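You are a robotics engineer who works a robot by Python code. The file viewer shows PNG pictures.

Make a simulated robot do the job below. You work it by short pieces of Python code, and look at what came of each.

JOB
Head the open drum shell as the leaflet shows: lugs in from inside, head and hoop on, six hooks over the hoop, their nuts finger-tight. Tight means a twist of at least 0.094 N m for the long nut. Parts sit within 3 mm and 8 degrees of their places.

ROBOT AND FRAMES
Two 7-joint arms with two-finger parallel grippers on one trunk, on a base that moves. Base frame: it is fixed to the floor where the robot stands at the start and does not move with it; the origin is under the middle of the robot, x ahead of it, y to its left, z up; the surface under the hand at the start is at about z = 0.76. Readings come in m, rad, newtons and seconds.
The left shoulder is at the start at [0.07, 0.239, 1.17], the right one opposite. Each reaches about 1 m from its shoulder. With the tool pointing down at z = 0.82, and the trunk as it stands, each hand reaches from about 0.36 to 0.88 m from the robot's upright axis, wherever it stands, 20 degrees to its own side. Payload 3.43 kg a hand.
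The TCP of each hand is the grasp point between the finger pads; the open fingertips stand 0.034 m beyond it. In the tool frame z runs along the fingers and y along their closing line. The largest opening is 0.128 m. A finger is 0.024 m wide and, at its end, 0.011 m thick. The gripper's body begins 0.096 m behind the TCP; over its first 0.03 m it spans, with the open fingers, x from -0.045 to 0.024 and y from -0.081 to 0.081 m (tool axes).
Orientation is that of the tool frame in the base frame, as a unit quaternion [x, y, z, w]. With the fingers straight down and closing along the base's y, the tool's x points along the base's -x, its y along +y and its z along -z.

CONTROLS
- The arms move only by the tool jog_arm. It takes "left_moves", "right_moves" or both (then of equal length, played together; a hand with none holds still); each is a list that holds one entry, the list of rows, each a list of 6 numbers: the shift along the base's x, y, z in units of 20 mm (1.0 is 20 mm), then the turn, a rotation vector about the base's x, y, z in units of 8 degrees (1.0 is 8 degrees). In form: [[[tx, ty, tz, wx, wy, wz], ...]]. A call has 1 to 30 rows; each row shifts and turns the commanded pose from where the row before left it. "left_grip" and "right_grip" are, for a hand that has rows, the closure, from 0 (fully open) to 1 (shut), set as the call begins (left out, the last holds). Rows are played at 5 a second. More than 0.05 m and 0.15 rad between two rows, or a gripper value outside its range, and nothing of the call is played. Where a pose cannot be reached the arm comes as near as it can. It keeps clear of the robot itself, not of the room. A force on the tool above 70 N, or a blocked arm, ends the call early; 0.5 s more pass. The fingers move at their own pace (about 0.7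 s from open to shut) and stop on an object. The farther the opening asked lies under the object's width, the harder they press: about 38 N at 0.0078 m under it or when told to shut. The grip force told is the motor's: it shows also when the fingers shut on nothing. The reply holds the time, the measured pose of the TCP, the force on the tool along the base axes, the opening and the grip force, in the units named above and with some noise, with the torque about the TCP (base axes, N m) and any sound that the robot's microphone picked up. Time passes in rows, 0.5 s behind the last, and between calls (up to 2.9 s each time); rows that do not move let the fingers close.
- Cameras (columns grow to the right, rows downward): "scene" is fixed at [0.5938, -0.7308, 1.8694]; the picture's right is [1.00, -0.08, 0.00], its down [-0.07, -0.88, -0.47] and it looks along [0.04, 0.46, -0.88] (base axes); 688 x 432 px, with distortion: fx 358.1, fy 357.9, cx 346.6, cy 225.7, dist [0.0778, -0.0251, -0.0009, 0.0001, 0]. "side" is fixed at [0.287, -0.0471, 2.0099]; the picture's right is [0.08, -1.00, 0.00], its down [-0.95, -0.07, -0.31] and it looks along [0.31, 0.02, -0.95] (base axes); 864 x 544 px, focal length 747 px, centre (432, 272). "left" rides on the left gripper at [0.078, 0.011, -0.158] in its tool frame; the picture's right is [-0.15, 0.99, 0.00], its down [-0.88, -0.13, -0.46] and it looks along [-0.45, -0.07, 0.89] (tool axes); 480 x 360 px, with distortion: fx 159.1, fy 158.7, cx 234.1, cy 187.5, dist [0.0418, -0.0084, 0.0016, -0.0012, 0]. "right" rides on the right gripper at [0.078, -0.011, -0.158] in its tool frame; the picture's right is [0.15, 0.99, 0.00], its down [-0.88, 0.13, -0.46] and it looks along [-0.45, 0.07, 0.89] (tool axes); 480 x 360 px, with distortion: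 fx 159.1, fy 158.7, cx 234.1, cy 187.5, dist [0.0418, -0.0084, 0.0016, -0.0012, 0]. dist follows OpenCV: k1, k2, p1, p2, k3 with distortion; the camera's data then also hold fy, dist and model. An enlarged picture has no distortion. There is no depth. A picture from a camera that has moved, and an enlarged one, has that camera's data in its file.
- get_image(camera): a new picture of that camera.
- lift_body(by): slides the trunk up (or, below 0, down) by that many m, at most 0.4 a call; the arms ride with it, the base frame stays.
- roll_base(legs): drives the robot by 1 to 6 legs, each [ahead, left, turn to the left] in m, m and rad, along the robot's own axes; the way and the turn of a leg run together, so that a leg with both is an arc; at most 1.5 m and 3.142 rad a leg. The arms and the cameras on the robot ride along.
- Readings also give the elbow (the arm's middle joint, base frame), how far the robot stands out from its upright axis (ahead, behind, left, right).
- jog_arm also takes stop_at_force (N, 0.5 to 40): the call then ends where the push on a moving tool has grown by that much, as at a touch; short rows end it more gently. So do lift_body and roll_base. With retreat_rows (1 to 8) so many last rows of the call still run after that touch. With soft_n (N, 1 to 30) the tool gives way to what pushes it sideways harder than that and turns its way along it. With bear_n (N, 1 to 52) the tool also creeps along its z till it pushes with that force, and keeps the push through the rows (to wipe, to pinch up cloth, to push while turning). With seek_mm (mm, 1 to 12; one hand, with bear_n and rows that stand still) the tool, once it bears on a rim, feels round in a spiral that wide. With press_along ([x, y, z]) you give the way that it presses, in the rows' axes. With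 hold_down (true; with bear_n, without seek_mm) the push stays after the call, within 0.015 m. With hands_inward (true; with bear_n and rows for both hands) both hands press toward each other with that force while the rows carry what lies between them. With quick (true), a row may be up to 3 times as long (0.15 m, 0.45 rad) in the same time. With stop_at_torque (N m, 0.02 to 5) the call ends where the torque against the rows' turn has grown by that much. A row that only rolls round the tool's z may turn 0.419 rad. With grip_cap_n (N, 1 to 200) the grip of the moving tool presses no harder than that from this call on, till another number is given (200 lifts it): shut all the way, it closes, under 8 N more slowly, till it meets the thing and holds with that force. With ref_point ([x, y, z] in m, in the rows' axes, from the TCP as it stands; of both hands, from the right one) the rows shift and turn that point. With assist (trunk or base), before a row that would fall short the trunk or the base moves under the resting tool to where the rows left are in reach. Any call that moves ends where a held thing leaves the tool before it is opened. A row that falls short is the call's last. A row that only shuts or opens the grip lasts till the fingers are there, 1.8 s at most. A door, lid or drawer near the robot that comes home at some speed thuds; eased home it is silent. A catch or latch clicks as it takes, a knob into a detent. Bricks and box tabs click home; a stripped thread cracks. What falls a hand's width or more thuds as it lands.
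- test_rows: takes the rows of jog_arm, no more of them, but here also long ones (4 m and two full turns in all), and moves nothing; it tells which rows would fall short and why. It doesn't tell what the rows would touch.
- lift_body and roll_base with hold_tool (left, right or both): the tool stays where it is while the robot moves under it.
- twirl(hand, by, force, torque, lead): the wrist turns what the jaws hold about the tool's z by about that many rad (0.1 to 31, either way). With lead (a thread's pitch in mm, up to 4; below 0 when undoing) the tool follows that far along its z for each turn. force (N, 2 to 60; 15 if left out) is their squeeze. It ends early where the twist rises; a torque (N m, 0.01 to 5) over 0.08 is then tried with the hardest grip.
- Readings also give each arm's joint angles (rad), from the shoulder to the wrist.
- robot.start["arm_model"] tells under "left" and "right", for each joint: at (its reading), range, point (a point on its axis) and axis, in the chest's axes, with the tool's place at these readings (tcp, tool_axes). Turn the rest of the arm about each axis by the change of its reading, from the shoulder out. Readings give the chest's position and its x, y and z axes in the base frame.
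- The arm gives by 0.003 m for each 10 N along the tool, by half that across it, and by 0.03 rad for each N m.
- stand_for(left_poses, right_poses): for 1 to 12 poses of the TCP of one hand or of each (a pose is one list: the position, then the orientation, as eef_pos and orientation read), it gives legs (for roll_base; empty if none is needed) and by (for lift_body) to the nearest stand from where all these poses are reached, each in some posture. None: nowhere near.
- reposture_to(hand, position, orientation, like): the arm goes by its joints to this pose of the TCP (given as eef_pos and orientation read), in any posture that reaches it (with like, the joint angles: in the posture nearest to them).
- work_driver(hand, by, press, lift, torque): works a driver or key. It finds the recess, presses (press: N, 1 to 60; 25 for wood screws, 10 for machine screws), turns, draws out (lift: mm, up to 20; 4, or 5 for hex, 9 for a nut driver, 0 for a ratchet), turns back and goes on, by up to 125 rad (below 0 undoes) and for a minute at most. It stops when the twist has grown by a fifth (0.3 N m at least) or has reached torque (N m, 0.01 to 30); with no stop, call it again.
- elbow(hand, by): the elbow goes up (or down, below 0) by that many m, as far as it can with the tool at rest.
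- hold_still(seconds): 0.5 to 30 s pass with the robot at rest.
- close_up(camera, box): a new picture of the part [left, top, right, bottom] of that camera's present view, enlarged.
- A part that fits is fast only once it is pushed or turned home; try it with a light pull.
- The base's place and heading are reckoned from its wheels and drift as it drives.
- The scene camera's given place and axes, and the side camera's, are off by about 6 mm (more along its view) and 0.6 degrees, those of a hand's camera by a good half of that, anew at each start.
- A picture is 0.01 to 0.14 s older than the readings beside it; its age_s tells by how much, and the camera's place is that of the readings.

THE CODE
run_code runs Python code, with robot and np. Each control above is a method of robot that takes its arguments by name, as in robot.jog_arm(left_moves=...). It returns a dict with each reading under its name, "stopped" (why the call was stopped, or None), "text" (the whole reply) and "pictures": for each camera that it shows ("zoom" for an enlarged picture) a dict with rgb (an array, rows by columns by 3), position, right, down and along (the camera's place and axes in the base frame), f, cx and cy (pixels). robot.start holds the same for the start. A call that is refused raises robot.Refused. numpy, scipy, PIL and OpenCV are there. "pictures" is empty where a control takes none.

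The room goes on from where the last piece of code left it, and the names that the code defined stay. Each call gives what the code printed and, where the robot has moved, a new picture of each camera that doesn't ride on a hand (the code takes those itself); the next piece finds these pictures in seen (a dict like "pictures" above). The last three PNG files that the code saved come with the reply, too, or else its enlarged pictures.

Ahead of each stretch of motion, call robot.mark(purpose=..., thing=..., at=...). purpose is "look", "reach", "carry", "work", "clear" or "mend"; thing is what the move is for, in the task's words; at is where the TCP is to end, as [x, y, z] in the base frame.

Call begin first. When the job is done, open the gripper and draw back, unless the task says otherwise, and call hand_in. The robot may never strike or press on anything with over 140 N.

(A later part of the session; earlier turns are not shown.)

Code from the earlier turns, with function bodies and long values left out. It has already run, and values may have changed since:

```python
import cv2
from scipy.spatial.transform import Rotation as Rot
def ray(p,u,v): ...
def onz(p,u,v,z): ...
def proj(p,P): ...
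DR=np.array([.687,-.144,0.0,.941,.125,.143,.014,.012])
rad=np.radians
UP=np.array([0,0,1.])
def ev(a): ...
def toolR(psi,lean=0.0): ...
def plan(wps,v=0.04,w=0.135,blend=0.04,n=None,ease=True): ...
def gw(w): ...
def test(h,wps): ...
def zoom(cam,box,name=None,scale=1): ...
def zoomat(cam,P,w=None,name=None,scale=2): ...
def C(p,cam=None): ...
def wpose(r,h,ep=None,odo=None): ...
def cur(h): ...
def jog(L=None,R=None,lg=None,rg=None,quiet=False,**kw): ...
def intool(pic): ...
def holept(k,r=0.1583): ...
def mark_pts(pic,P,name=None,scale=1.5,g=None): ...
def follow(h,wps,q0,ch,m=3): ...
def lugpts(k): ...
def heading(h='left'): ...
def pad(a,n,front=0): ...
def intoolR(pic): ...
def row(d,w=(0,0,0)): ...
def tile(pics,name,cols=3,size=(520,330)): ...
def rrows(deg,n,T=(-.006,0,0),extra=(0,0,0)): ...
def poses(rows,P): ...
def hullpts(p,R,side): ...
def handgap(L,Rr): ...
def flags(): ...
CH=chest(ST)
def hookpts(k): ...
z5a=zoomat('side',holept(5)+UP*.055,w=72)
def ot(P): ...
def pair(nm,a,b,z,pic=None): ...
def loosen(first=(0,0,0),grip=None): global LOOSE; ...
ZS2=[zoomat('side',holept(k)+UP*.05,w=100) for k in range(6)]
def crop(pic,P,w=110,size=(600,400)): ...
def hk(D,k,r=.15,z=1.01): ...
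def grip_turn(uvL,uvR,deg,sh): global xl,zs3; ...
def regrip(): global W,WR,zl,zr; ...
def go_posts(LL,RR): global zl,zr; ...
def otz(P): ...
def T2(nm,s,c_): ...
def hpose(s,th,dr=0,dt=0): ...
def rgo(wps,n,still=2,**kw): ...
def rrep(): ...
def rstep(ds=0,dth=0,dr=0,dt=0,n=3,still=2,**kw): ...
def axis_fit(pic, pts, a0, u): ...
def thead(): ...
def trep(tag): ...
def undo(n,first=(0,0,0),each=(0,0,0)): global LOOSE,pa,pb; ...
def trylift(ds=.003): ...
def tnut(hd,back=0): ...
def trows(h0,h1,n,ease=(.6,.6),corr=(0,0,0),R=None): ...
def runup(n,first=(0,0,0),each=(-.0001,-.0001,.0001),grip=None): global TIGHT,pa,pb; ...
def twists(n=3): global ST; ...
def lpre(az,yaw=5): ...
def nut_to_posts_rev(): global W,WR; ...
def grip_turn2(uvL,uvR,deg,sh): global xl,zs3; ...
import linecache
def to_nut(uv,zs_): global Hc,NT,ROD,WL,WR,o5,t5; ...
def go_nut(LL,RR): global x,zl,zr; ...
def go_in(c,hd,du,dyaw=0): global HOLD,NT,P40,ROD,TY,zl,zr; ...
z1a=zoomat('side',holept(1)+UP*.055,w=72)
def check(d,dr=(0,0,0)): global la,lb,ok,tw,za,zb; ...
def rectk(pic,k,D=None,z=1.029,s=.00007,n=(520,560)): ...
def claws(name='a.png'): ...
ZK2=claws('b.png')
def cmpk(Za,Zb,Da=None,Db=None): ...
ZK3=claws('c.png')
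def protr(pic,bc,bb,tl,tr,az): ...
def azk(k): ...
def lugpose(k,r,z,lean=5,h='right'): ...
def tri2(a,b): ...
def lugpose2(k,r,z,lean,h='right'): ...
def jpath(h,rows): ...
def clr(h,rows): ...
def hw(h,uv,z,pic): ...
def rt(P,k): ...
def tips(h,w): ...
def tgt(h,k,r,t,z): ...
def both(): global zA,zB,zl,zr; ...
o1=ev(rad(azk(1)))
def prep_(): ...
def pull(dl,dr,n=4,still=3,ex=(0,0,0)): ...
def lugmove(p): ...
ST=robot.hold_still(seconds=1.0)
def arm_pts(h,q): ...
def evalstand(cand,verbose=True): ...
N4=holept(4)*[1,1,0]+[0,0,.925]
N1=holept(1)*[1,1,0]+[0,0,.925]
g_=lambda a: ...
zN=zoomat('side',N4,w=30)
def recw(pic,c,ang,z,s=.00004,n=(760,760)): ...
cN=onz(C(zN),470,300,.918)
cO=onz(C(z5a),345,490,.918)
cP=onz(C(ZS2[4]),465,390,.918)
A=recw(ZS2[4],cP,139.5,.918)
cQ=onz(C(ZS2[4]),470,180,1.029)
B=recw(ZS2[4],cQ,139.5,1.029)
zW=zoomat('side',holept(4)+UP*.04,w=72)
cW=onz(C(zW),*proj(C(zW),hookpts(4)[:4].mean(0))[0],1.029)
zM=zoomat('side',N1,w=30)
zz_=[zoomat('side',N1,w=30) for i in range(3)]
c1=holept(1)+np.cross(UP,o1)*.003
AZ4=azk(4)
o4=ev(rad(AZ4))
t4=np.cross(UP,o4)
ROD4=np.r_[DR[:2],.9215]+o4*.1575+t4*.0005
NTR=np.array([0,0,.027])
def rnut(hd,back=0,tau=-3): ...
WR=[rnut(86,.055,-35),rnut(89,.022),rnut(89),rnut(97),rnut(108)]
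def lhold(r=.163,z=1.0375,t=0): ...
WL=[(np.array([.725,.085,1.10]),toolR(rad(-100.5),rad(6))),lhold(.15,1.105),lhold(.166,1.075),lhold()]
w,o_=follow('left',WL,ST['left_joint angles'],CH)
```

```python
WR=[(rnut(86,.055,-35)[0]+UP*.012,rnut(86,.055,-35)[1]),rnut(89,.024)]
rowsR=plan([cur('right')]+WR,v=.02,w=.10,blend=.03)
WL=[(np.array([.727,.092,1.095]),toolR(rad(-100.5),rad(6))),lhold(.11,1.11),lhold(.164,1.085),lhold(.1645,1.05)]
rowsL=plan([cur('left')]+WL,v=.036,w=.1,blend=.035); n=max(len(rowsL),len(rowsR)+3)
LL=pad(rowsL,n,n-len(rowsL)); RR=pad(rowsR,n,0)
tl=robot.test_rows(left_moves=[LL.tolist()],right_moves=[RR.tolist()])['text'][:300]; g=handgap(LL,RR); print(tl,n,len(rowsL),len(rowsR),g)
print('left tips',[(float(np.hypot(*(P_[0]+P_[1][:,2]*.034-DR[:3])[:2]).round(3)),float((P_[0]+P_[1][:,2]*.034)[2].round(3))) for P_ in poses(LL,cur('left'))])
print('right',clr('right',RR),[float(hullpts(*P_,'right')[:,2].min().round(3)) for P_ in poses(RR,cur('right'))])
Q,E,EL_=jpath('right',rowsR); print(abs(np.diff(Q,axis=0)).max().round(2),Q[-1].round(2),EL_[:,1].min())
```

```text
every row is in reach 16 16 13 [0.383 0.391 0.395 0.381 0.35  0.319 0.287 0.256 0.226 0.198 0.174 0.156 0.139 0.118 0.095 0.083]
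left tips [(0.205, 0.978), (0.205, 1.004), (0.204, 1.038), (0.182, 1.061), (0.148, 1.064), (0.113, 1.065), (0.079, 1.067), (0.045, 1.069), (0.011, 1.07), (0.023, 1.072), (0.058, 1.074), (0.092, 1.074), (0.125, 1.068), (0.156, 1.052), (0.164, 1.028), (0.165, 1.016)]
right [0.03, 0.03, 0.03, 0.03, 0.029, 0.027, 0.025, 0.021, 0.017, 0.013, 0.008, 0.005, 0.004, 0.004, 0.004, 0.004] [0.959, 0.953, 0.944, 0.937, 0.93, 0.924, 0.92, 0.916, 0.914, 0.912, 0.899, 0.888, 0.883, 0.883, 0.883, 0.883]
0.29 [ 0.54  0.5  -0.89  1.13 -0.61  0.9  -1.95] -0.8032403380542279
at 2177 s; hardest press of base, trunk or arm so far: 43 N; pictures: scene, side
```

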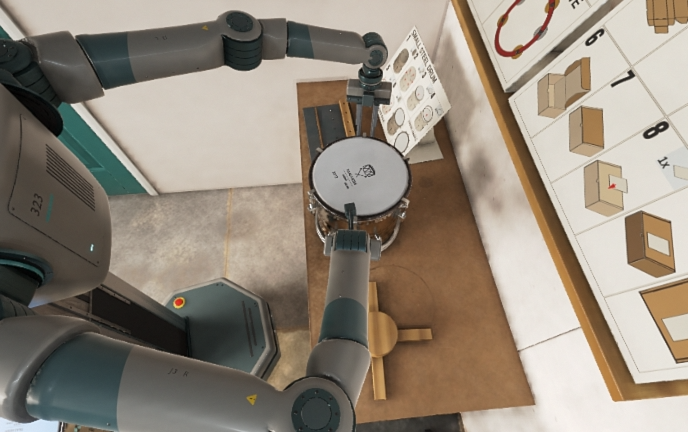

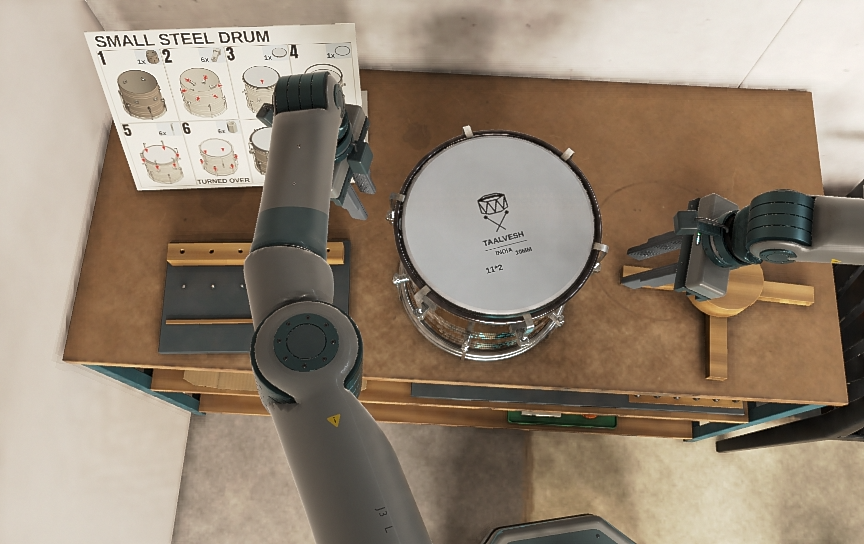

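```python
WL=[(np.array([.727,.092,1.10]),toolR(rad(-100.5),rad(6))),lhold(.12,1.112),lhold(.167,1.09),lhold(.167,1.06)]
rowsL=plan([cur('left')]+WL,v=.036,w=.1,blend=.035); n=max(len(rowsL),len(rowsR)+3)
rowsR=plan([cur('right')]+WR,v=.02,w=.10,blend=.03,n=n-1)
LL=pad(rowsL,n,n-len(rowsL)); RR=pad(rowsR,n,0)
tl=robot.test_rows(left_moves=[LL.tolist()],right_moves=[RR.tolist()])['text'][:300]; g=handgap(LL,RR); print(tl,n,g.min()); assert 'short' not in tl and g.min()>.06
robot.mark(purpose='mend',thing='nut of hook 4',at=WR[-1][0].tolist())
jog(LL,RR,lg=gw(.028),rg=gw(.0195),quiet=True); print(flags())
for h,T in(('left',WL[-1]),('right',WR[-1])): p,R=cur(h); print(h,(p-T[0]).round(4),np.degrees(Rot.from_matrix(R@T[1].T).as_rotvec()).round(1),ST[h+'_ft_force'],ST[h+'_joint angles'])
zl=zoom('left',[185,140,285,215],'a.png',2); zr=zoom('right',[205,150,275,202],'b.png',2)
zB=zoomat('side',holept(4)+UP*.02,w=72); mark_pts(zB,np.r_[lugpts(4),tips('right',ST['right_gripper_width']),tips('left',.028)],'c.png',1.2);
```

```text
every row is in reach 16 0.093
(None, [])
left [-0.0016  0.0005  0.0027] [-0.1  0.3  0.2] [-0.2, 0.3, 0.2] [1.576, 0.119, -1.826, 1.36, 1.632, -1.323, -0.744]
right [-0.0004  0.0002  0.0011] [ 0.1  0.1 -0.3] [0.9, -1.1, 0.0] [0.531, 0.511, -0.883, 1.157, -0.611, 0.89, -1.937]
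at 2181 s; hardest press of base, trunk or arm so far: 43 N; pictures: scene, side, a.png, b.png, c.png
```

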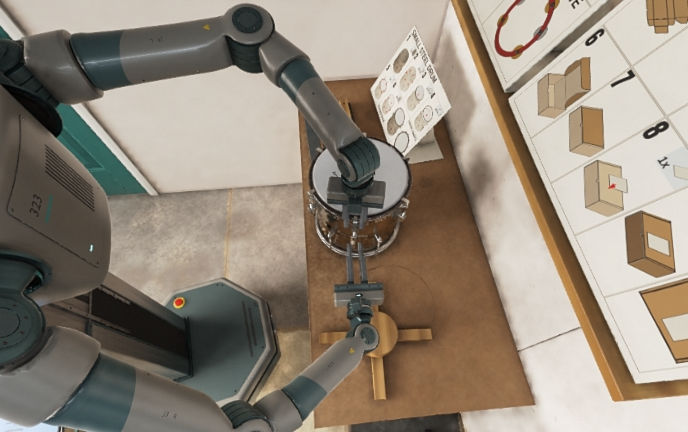

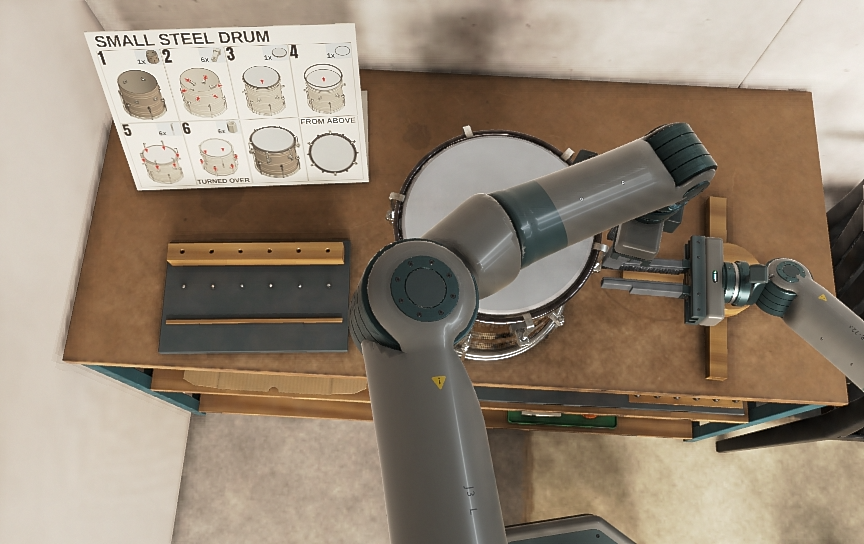

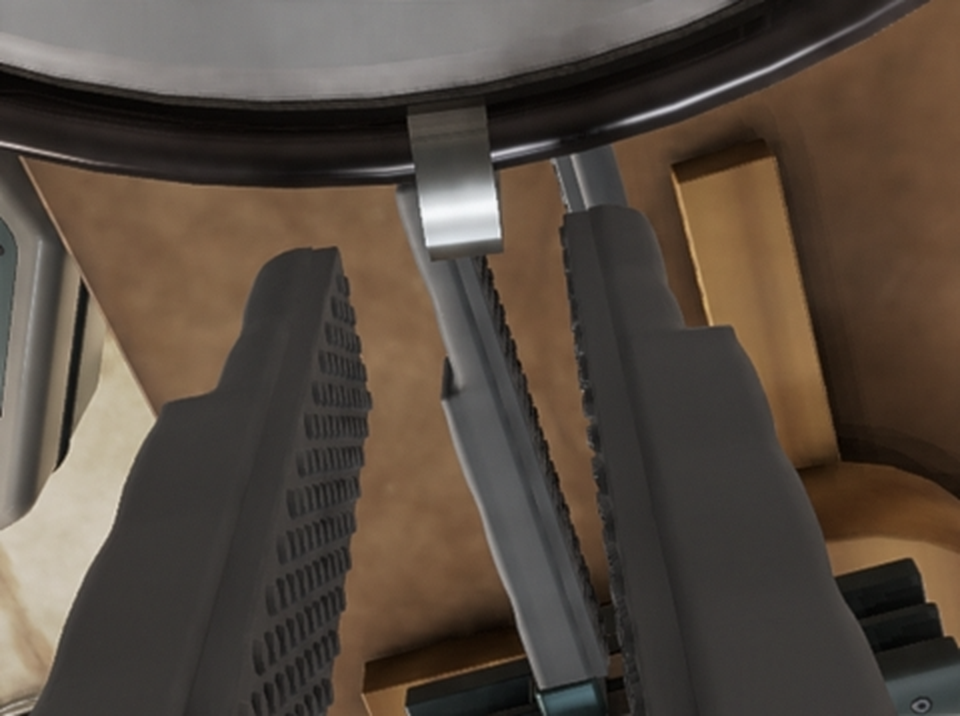

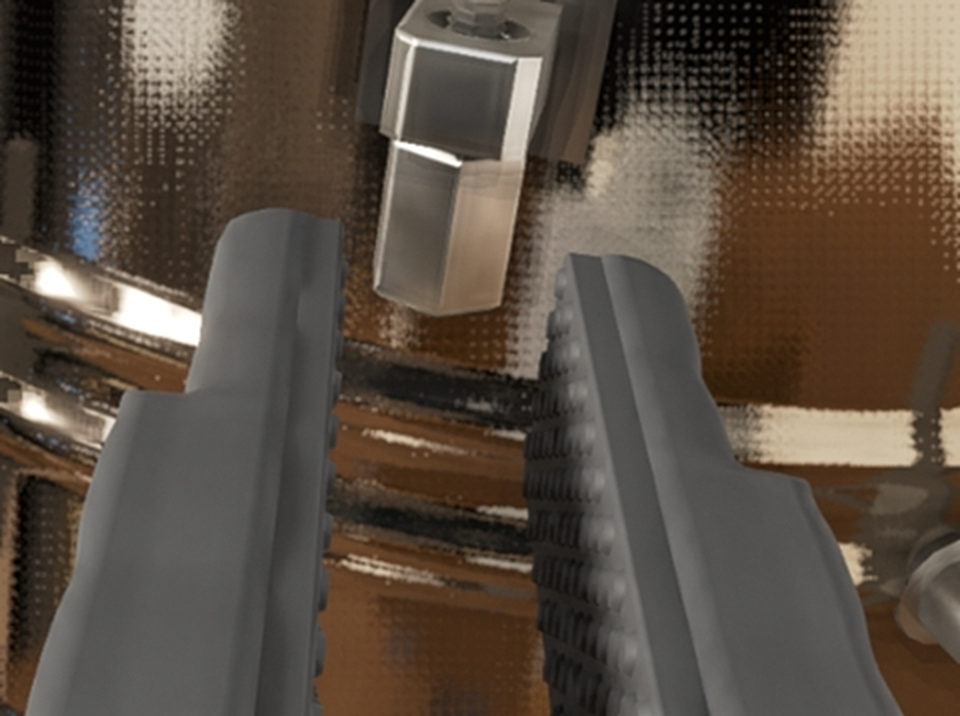

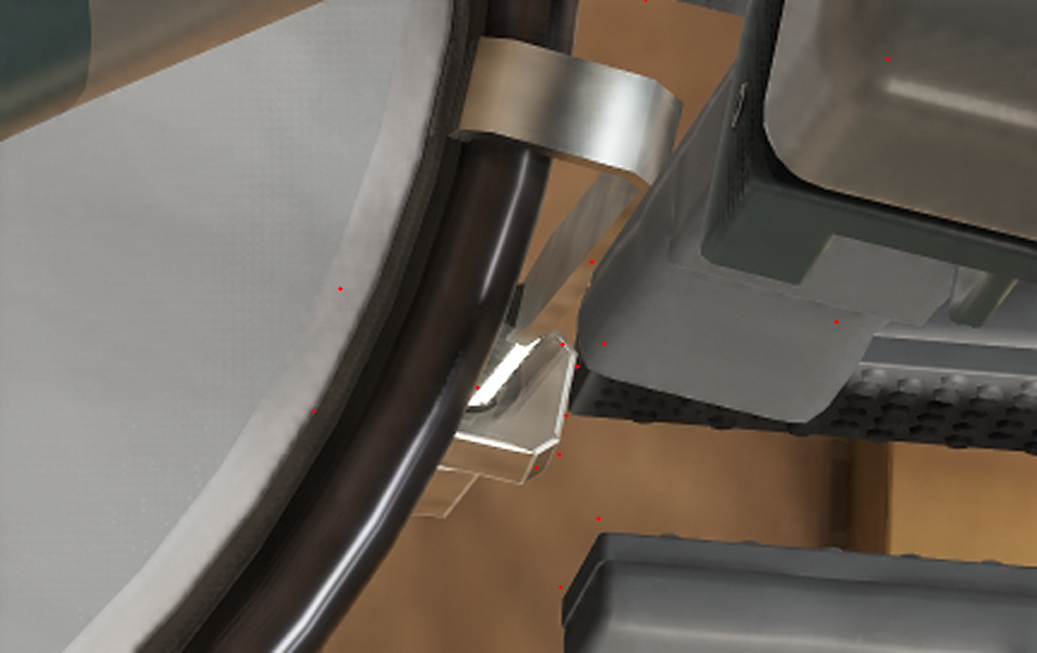

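```python
def hr(h,uv,r,pic,k=4):
    p,R=wpose(pic['st'],h); o,d=ray((intool if h=='left' else intoolR)(pic),uv[0]/2,uv[1]/2); o=p+R@o; d=R@d; e=ev(rad(azk(k))); return o+d*(r-(o[:2]-DR[:2])@e[:2])/(d@e)
print('tip R',rt(cur('right')[0]+cur('right')[1][:,2]*.034,4),heading('right'))
for nm,uv in(('lug top L',(413,40)),('lug top R',(518,57)),('lug bot L',(400,138)),('lug bot R',(503,160))): print(nm,rt(hr('right',uv,.167,zr),4))
for zb_ in(.916,.918,.920):
    V=[hw('right',uv,zb_,zr) for uv in((375,289),(440,316),(500,306))]; d=V[2]-V[0]; m=(V[0]+V[2])/2; a=np.cross(UP,d/np.linalg.norm(d)); 
    cN=m+a*.0035; print(zb_,[rt(v,4).tolist() for v in V],'AF %.1f'%(np.linalg.norm(d)*1e3),'heading %.1f'%np.degrees(np.arctan2(a[1],a[0])),'front',((V[1]-m)@a*1e3).round(1),((V[1]-m)@d/np.linalg.norm(d)*1e3).round(1),'centre',rt(cN,4))
print('tip L',rt(cur('left')[0]+cur('left')[1][:,2]*.034,4))
for uv,z in(((409,107),1.024),((486,102),1.024),((425,248),1.027),((502,238),1.027)): print(rt(hw('left',uv,z,zl),4))
print('hoop outer',rt(hw('left',(380,187),1.02,zl),4),np.hypot(*rt(hw('left',(380,187),1.02,zl),4)[:2]))
```

```text
tip R [174.1   3.  922.3] 88.70231782610753
lug top L [167.   -3.  949.4]
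lug top R [167.    6.8 949.6]
lug bot L [167.   -2.8 939.9]
lug bot R [167.    7.1 939.7]
0.916 [[148.5, -5.2, 916.0], [152.0, 2.5, 916.0], [146.5, 8.2, 916.0]] AF 13.5 heading 88.1 front -4.7 0.2 centre [144.   1. 916.]
0.918 [[153.0, -4.6, 918.0], [156.5, 2.8, 918.0], [151.0, 8.4, 918.0]] AF 13.2 heading 88.1 front -4.6 0.2 centre [148.5   1.4 918. ]
0.92 [[157.5, -4.1, 920.0], [160.9, 3.2, 920.0], [155.6, 8.7, 920.0]] AF 12.9 heading 88.1 front -4.5 0.2 centre [153.1   1.7 920. ]
tip L [ 166.9   -1.8 1028.7]
[ 139.4   -4.4 1024. ]
[ 140.2    5.6 1024. ]
[ 157.7   -5.1 1027. ]
[ 157.8    5.3 1027. ]
hoop outer [ 150.6  -10.4 1020. ] 150.95866984045665
at 2181 s; hardest press of base, trunk or arm so far: 43 N; pictures: none, as the robot has not moved
```

```python
for uv in((341,220),(570,254)):
    o,d=ray(intoolR(zr),uv[0]/2,uv[1]/2); print(((o+d*(.033-o[2])/d[2])*1000).round(1))
ROD4=np.r_[DR[:2],.9232]+o4*.1575+t4*.0016
TR=rnut(88.3); dL=tgt('left',4,.1637,-.0004,1.0045)-cur('left')[0]
Rr=plan([cur('right'),TR],n=4); side=t4*((TR[0]-cur('right')[0])@cur('right')[1][:,1]); Rr[0,:3]+=side*.6/.02; Rr[1:3,:3]-=side*.3/.02
L=np.array([row(dL*a) for a in(.2,.3,.3,.2)])
tl=robot.test_rows(left_moves=[L.tolist()],right_moves=[Rr.tolist()])['text'][:200]; print(tl,handgap(L,Rr).min(),dL.round(4),(TR[0]-cur('right')[0]).round(4)); assert 'short' not in tl
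robot.mark(purpose='mend',thing='nut of hook 4',at=TR[0].tolist())
jog(L,Rr,stop_at_force=4,quiet=True); print(flags(),ST['left_ft_force'],ST['right_ft_force'])
print(rt(cur('left')[0]+cur('left')[1][:,2]*.034,4),rt(cur('right')[0]+cur('right')[1]@NTR,4),heading('right'))
zl=zoom('left',[185,140,285,215],'a.png',2); zr=zoom('right',[205,150,275,202],'b.png',2)
```

```text
[12.  -9.4 33. ]
[11.7 12.  33. ]
every row is in reach 0.068 [ 0.002   0.0029 -0.0242] [0.0016 0.0236 0.0006]
(None, []) [-0.9, -0.3, 0.4] [0.7, 0.6, 0.2]
[ 163.6   -0.  1003.2] [157.6   1.8 920.7] 88.30310592522295
at 2183 s; hardest press of base, trunk or arm so far: 43 N; pictures: scene, side, a.png, b.png
```

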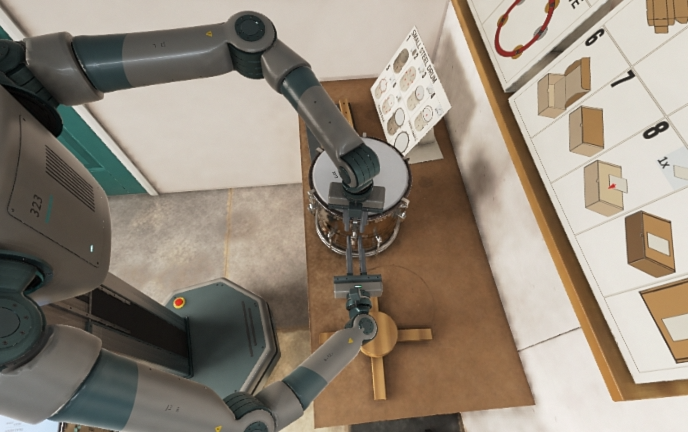

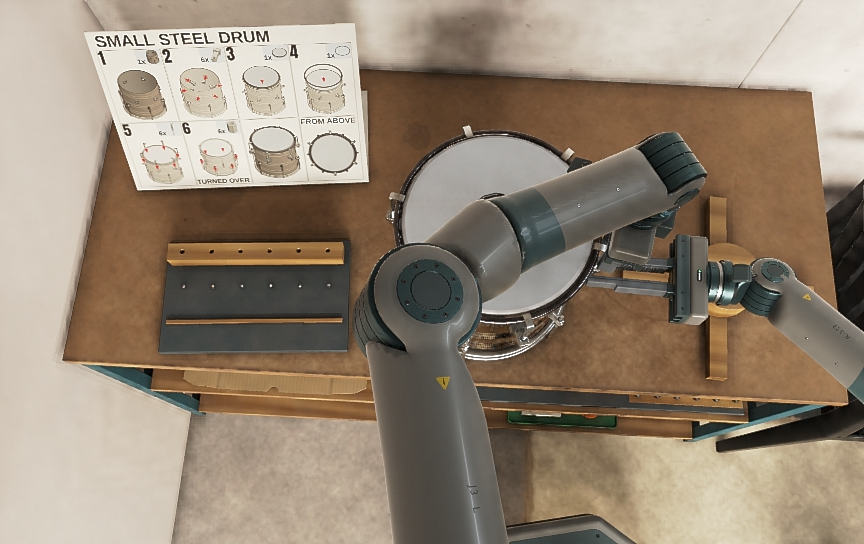

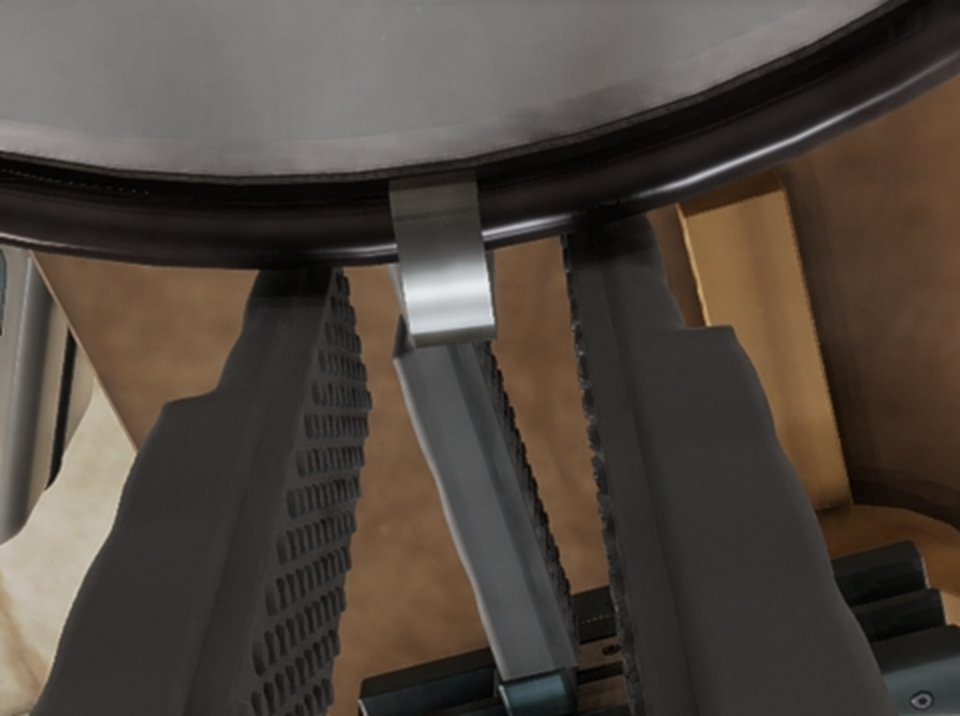

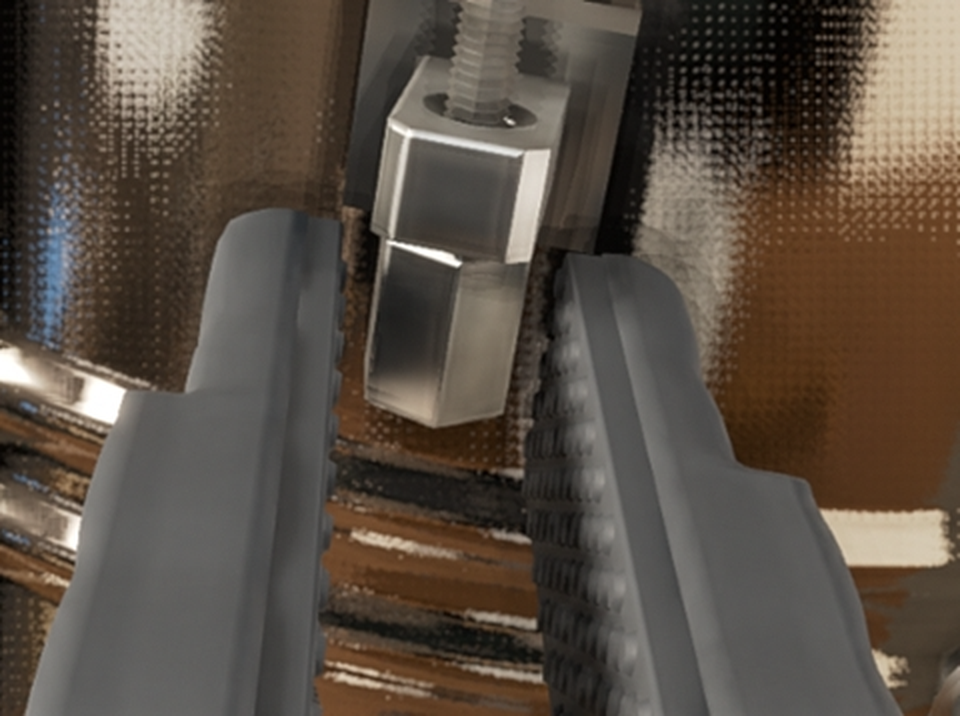

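```python
p,R=cur('right')
for nm,uv in(('lug top L',(407,135)),('lug top R',(523,153)),('lug bot L',(391,239)),('lug bot R',(505,262))): P_=hr('right',uv,.167,zr); print(nm,rt(P_,4),(R.T@(P_-p)*1000).round(1))
for zb_ in(.918,.920,.922):
    V=[hw('right',uv,zb_,zr) for uv in((366,399),(435,428),(503,413))]; d=V[2]-V[0]; m=(V[0]+V[2])/2; a=np.cross(UP,d/np.linalg.norm(d)); cN=m+a*.0035
    print(zb_,'AF %.1f'%(np.linalg.norm(d)*1e3),'heading %.1f'%np.degrees(np.arctan2(a[1],a[0])),'centre',rt(cN,4),(R.T@(cN-p)*1000).round(1))
p,R=cur('left')
for uv in((335,247),(565,214)):
    o,d=ray(intool(zl),uv[0]/2,uv[1]/2); print('finger',((o+d*(.033-o[2])/d[2])*1000).round(1))
for uv,z in(((389,181),1.024),((477,172),1.024),((409,334),1.027),((496,324),1.027)): P_=hw('left',uv,z,zl); print(rt(P_,4),(R.T@(P_-p)*1000).round(1))
```

```text
lug top L [167.   -2.1 946.9] [25.6 -5.4 17. ]
lug top R [167.    7.6 947.2] [25.9  4.2 15.5]
lug bot L [167.   -2.1 937.5] [16.3 -5.4 17.5]
lug bot R [167.    7.8 937.5] [16.2  4.4 16. ]
0.918 AF 12.9 heading 91.5 centre [153.9   2.5 918. ] [-2.6  1.3 30.7]
0.92 AF 12.6 heading 91.5 centre [157.9   2.8 920. ] [-0.8  0.9 26.6]
0.922 AF 12.3 heading 91.5 centre [161.9   3.1 922. ] [ 1.   0.6 22.6]
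finger [ 12.  -14.8  33. ]
finger [12.  15.8 33. ]
[ 138.    -4.3 1024. ] [25.5 -4.3 13.1]
[ 138.4    6.  1024. ] [25.1  5.9 13.1]
[ 156.    -4.8 1027. ] [ 7.5 -4.9 10.2]
[ 156.3    5.7 1027. ] [ 7.2  5.6 10.1]
at 2183 s; hardest press of base, trunk or arm so far: 43 N; pictures: none, as the robot has not moved
```

```python
robot.mark(purpose='mend',thing='nut of hook 4',at=rnut(104)[0].tolist())
p,R=cur('right')
jog([row(-o4*.002),np.zeros(6),np.zeros(6),np.zeros(6)],[row(UP*.001-R[:,1]*.0004),np.zeros(6),np.zeros(6),np.zeros(6)],lg=1,rg=1,quiet=True)
def rrep2():
    p,R=cur('right'); F=np.array(ST.get('right_mean force',ST['right_ft_force'])); T=-(np.array(ST['right_ft_torque'])-np.cross(R@NTR,F))[2]
    print('hd %.1f nut twist %.3f hook %.3f'%(heading('right'),T,ST['left_ft_torque'][2]),'FR',F,'FL',ST.get('left_mean force',ST['left_ft_force']),'w',ST['right_gripper_width'],ST['left_gripper_width'],flags()); return T
rrep2(); ra=zoom('right',[205,150,275,202]); la=zoom('left',[185,140,285,215])
def rturn(deg,n=3):
    jog(R=np.r_[rrows(deg,n,T=NTR),np.zeros((3,6))],rg=1,stop_at_torque=.45,quiet=True); return rrep2()
if ST['right_gripper_width']<.0126 and ST['left_gripper_width']<.0096 and np.linalg.norm(ST['right_mean force'])<6: rturn(12)
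rb=zoom('right',[205,150,275,202]); lb=zoom('left',[185,140,285,215]); tile([ra,rb,la,lb],'a.png',2,(800,600))
```

```text
hd 88.5 nut twist 0.019 hook 0.000 FR [-0.7   0.26 -0.13] FL [-0.4, -1.95, 1.14] w 0.012 0.0093 (None, [])
hd 100.0 nut twist 0.239 hook 0.210 FR [ 1.36  1.12 -0.26] FL [0.76, -3.74, 0.35] w 0.012 0.0093 (None, [])
at 2186 s; hardest press of base, trunk or arm so far: 43 N; pictures: scene, side, a.png
```

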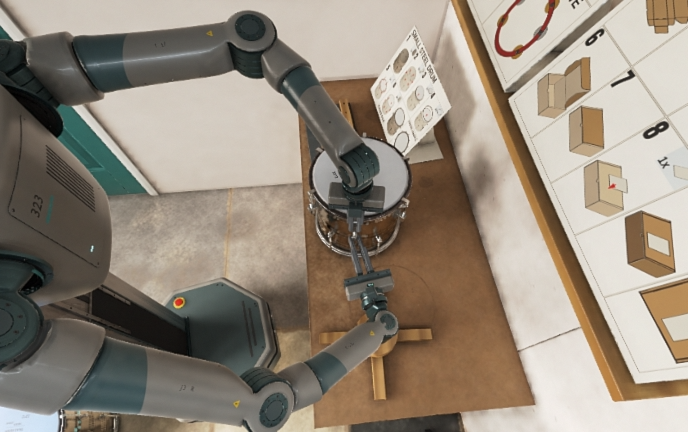

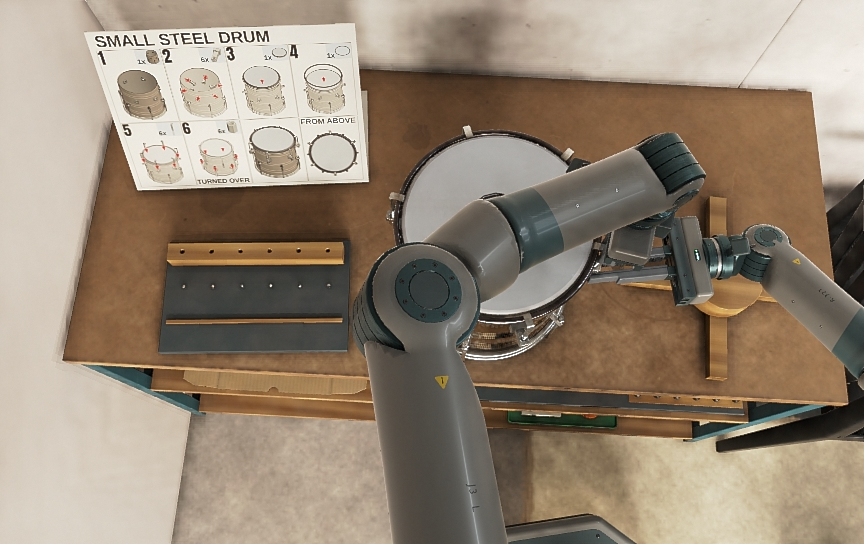

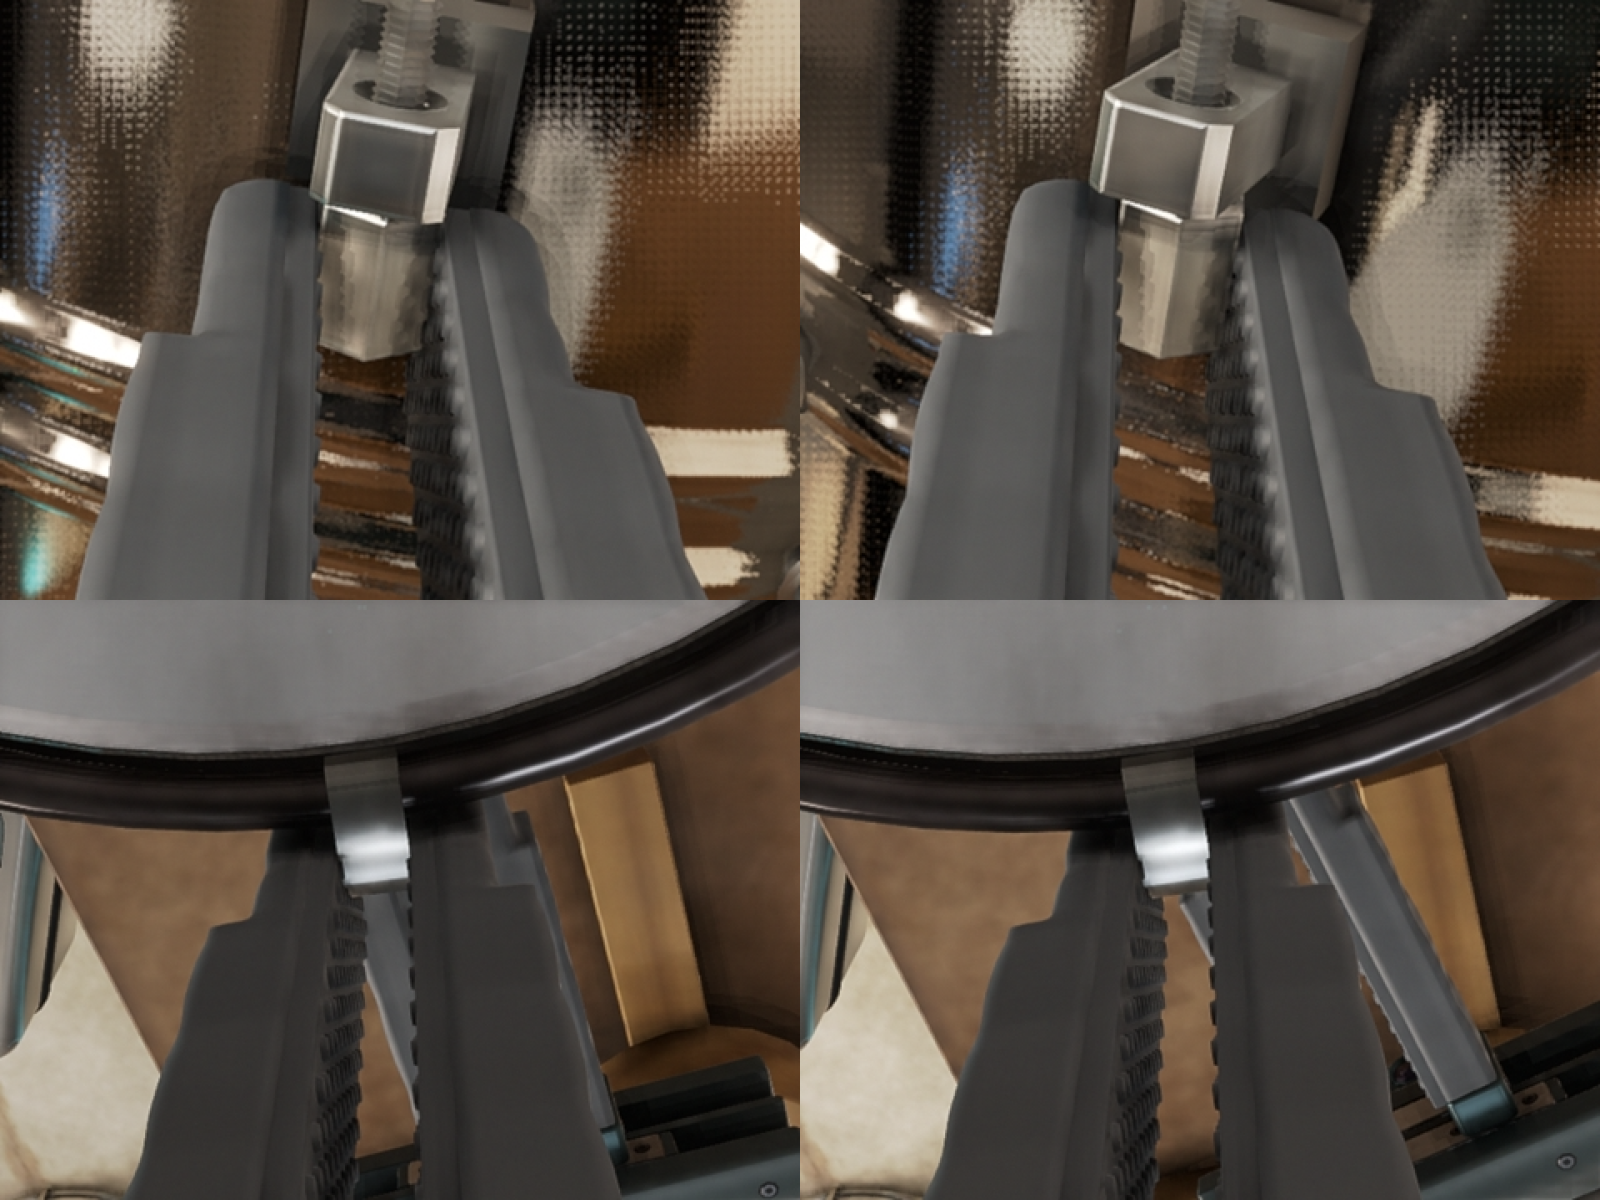

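```python
print(robot.test_rows(right_moves=[rrows(5,2,T=NTR).tolist()])['text'][:200])
rturn(5,2)
rb=zoom('right',[205,150,275,202]); lb=zoom('left',[185,140,285,215]); tile([ra,rb,la,lb],'a.png',2,(800,600))
```

```text
every row is in reach
hd 104.8 nut twist 0.343 hook 0.260 FR [0.72 1.18 0.04] FL [1.96, -3.83, 0.3] w 0.0127 0.0093 (None, [])
at 2187 s; hardest press of base, trunk or arm so far: 43 N; pictures: scene, side, a.png
```

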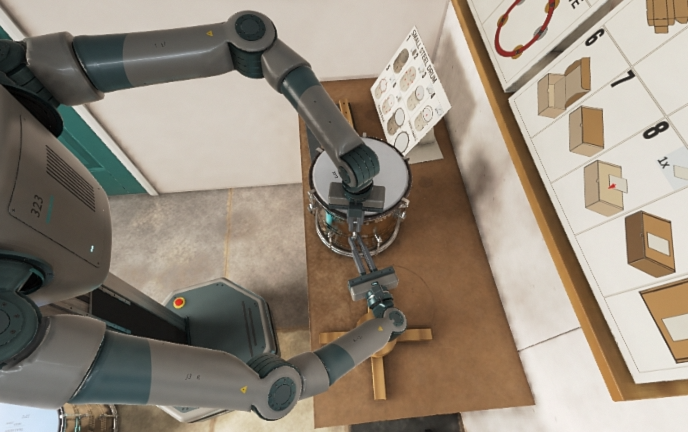

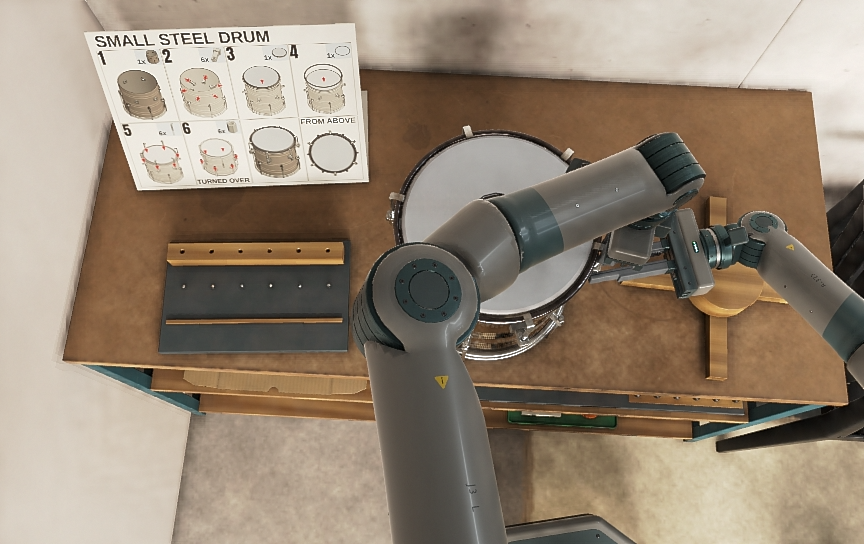

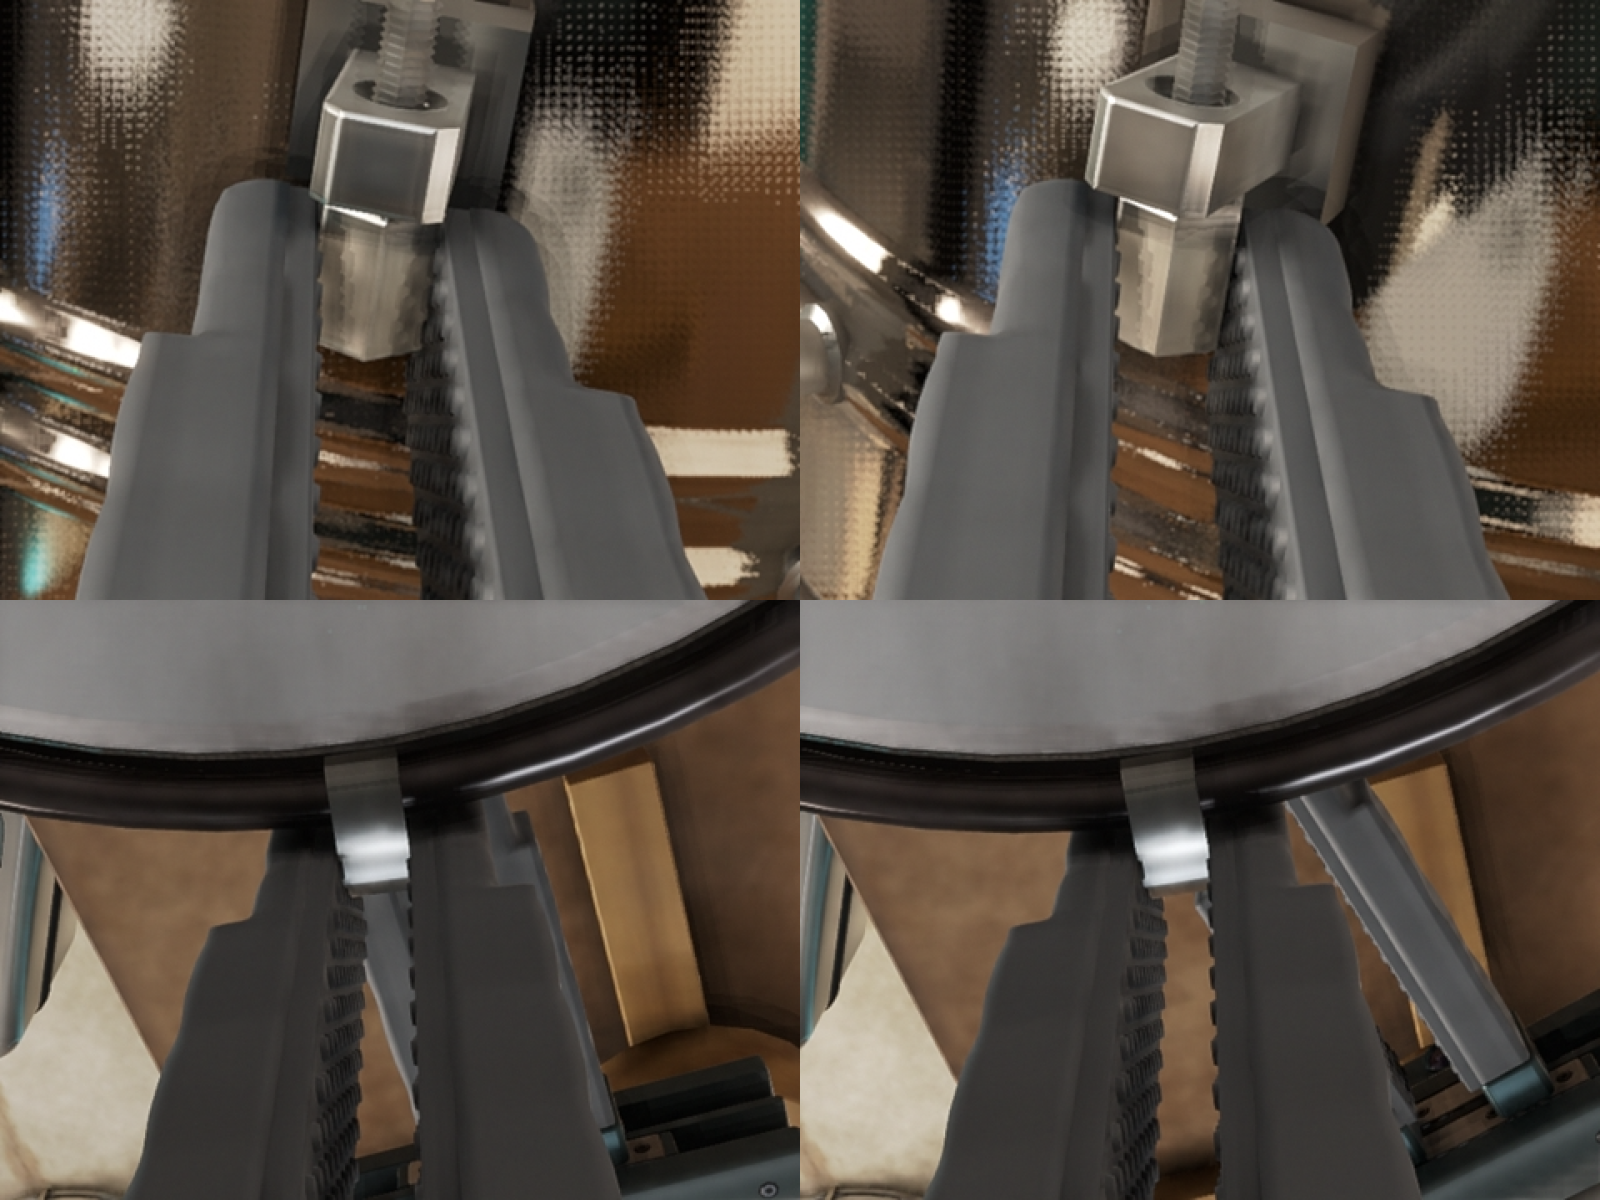

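```python
p,R=cur('right'); ROD4=p+R@NTR
ER=(np.array([.615,-.385,.975]),toolR(rad(262),rad(-72)))
rowsR=plan([cur('right'),rnut(97,.032)+(.01,),ER],v=.022,w=.10,blend=.02)
pl,Rl=cur('left'); EL=(np.array([.47,-.13,1.17]),toolR(rad(-75)))
rowsL=plan([(pl,Rl),(pl+o4*.004+UP*.075,Rl,.03),EL],v=.035,w=.1,blend=.03)
n=max(len(rowsL),len(rowsR))+2; LL=pad(rowsL,n,2); RR=pad(plan([cur('right'),rnut(97,.032)+(.01,),ER],v=.022,w=.10,blend=.02,n=max(len(rowsR),n-3)),n,2)
tl=robot.test_rows(left_moves=[LL.tolist()],right_moves=[RR.tolist()])['text'][:300]; g=handgap(LL,RR); print(tl,n,g)
print('left tips',[(float(np.hypot(*(P_[0]+P_[1][:,2]*.034-DR[:3])[:2]).round(3)),float((P_[0]+P_[1][:,2]*.034)[2].round(3))) for P_ in poses(LL,cur('left'))])
print('right tips',[float(np.hypot(*(P_[0]+P_[1][:,2]*.034-DR[:3])[:2]).round(3)) for P_ in poses(RR,cur('right'))],[float(hullpts(*P_,'right')[:,2].min().round(3)) for P_ in poses(RR,cur('right'))])
assert 'short' not in tl and g.min()>.06
robot.mark(purpose='clear',thing='long nut',at=ER[0].tolist())
jog(LL[:7],RR[:7],lg=gw(.028),rg=gw(.0195),quiet=True); print(flags(),ST['left_ft_force'],ST['right_ft_force'])
if not ST['stopped']:
    jog(LL[7:],RR[7:],lg=0,rg=0,quiet=True); print(flags(),ST['left_gripper_width'],ST['right_gripper_width'],cur('left')[0],cur('right')[0])
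zs3=zoom('side',[390,100,650,380],'b.png',1.5); print(ST['clock'])
ZK8=claws('a.png')
zc=zoom('scene',[290,115,450,265],'c.png',1.8)
```

```text
every row is in reach 13 [0.067 0.067 0.079 0.105 0.137 0.152 0.161 0.176 0.197 0.221 0.249 0.27  0.28 ]
left tips [(0.163, 1.002), (0.163, 1.002), (0.163, 1.014), (0.165, 1.039), (0.163, 1.072), (0.153, 1.086), (0.147, 1.094), (0.149, 1.103), (0.158, 1.111), (0.173, 1.119), (0.192, 1.127), (0.209, 1.133), (0.217, 1.136)]
right tips [0.152, 0.152, 0.157, 0.168, 0.182, 0.193, 0.204, 0.215, 0.226, 0.237, 0.245, 0.249, 0.249] [0.884, 0.884, 0.884, 0.884, 0.885, 0.896, 0.909, 0.921, 0.934, 0.945, 0.951, 0.953, 0.953]
(None, []) [-0.1, 0.5, -0.4] [-0.6, -0.1, -0.3]
(None, []) 0.128 0.1276 [ 0.4701 -0.1306  1.1716] [ 0.6141 -0.3837  0.9756]
2190.7
at 2191 s; hardest press of base, trunk or arm so far: 43 N; pictures: scene, side, b.png, a.png, c.png
```

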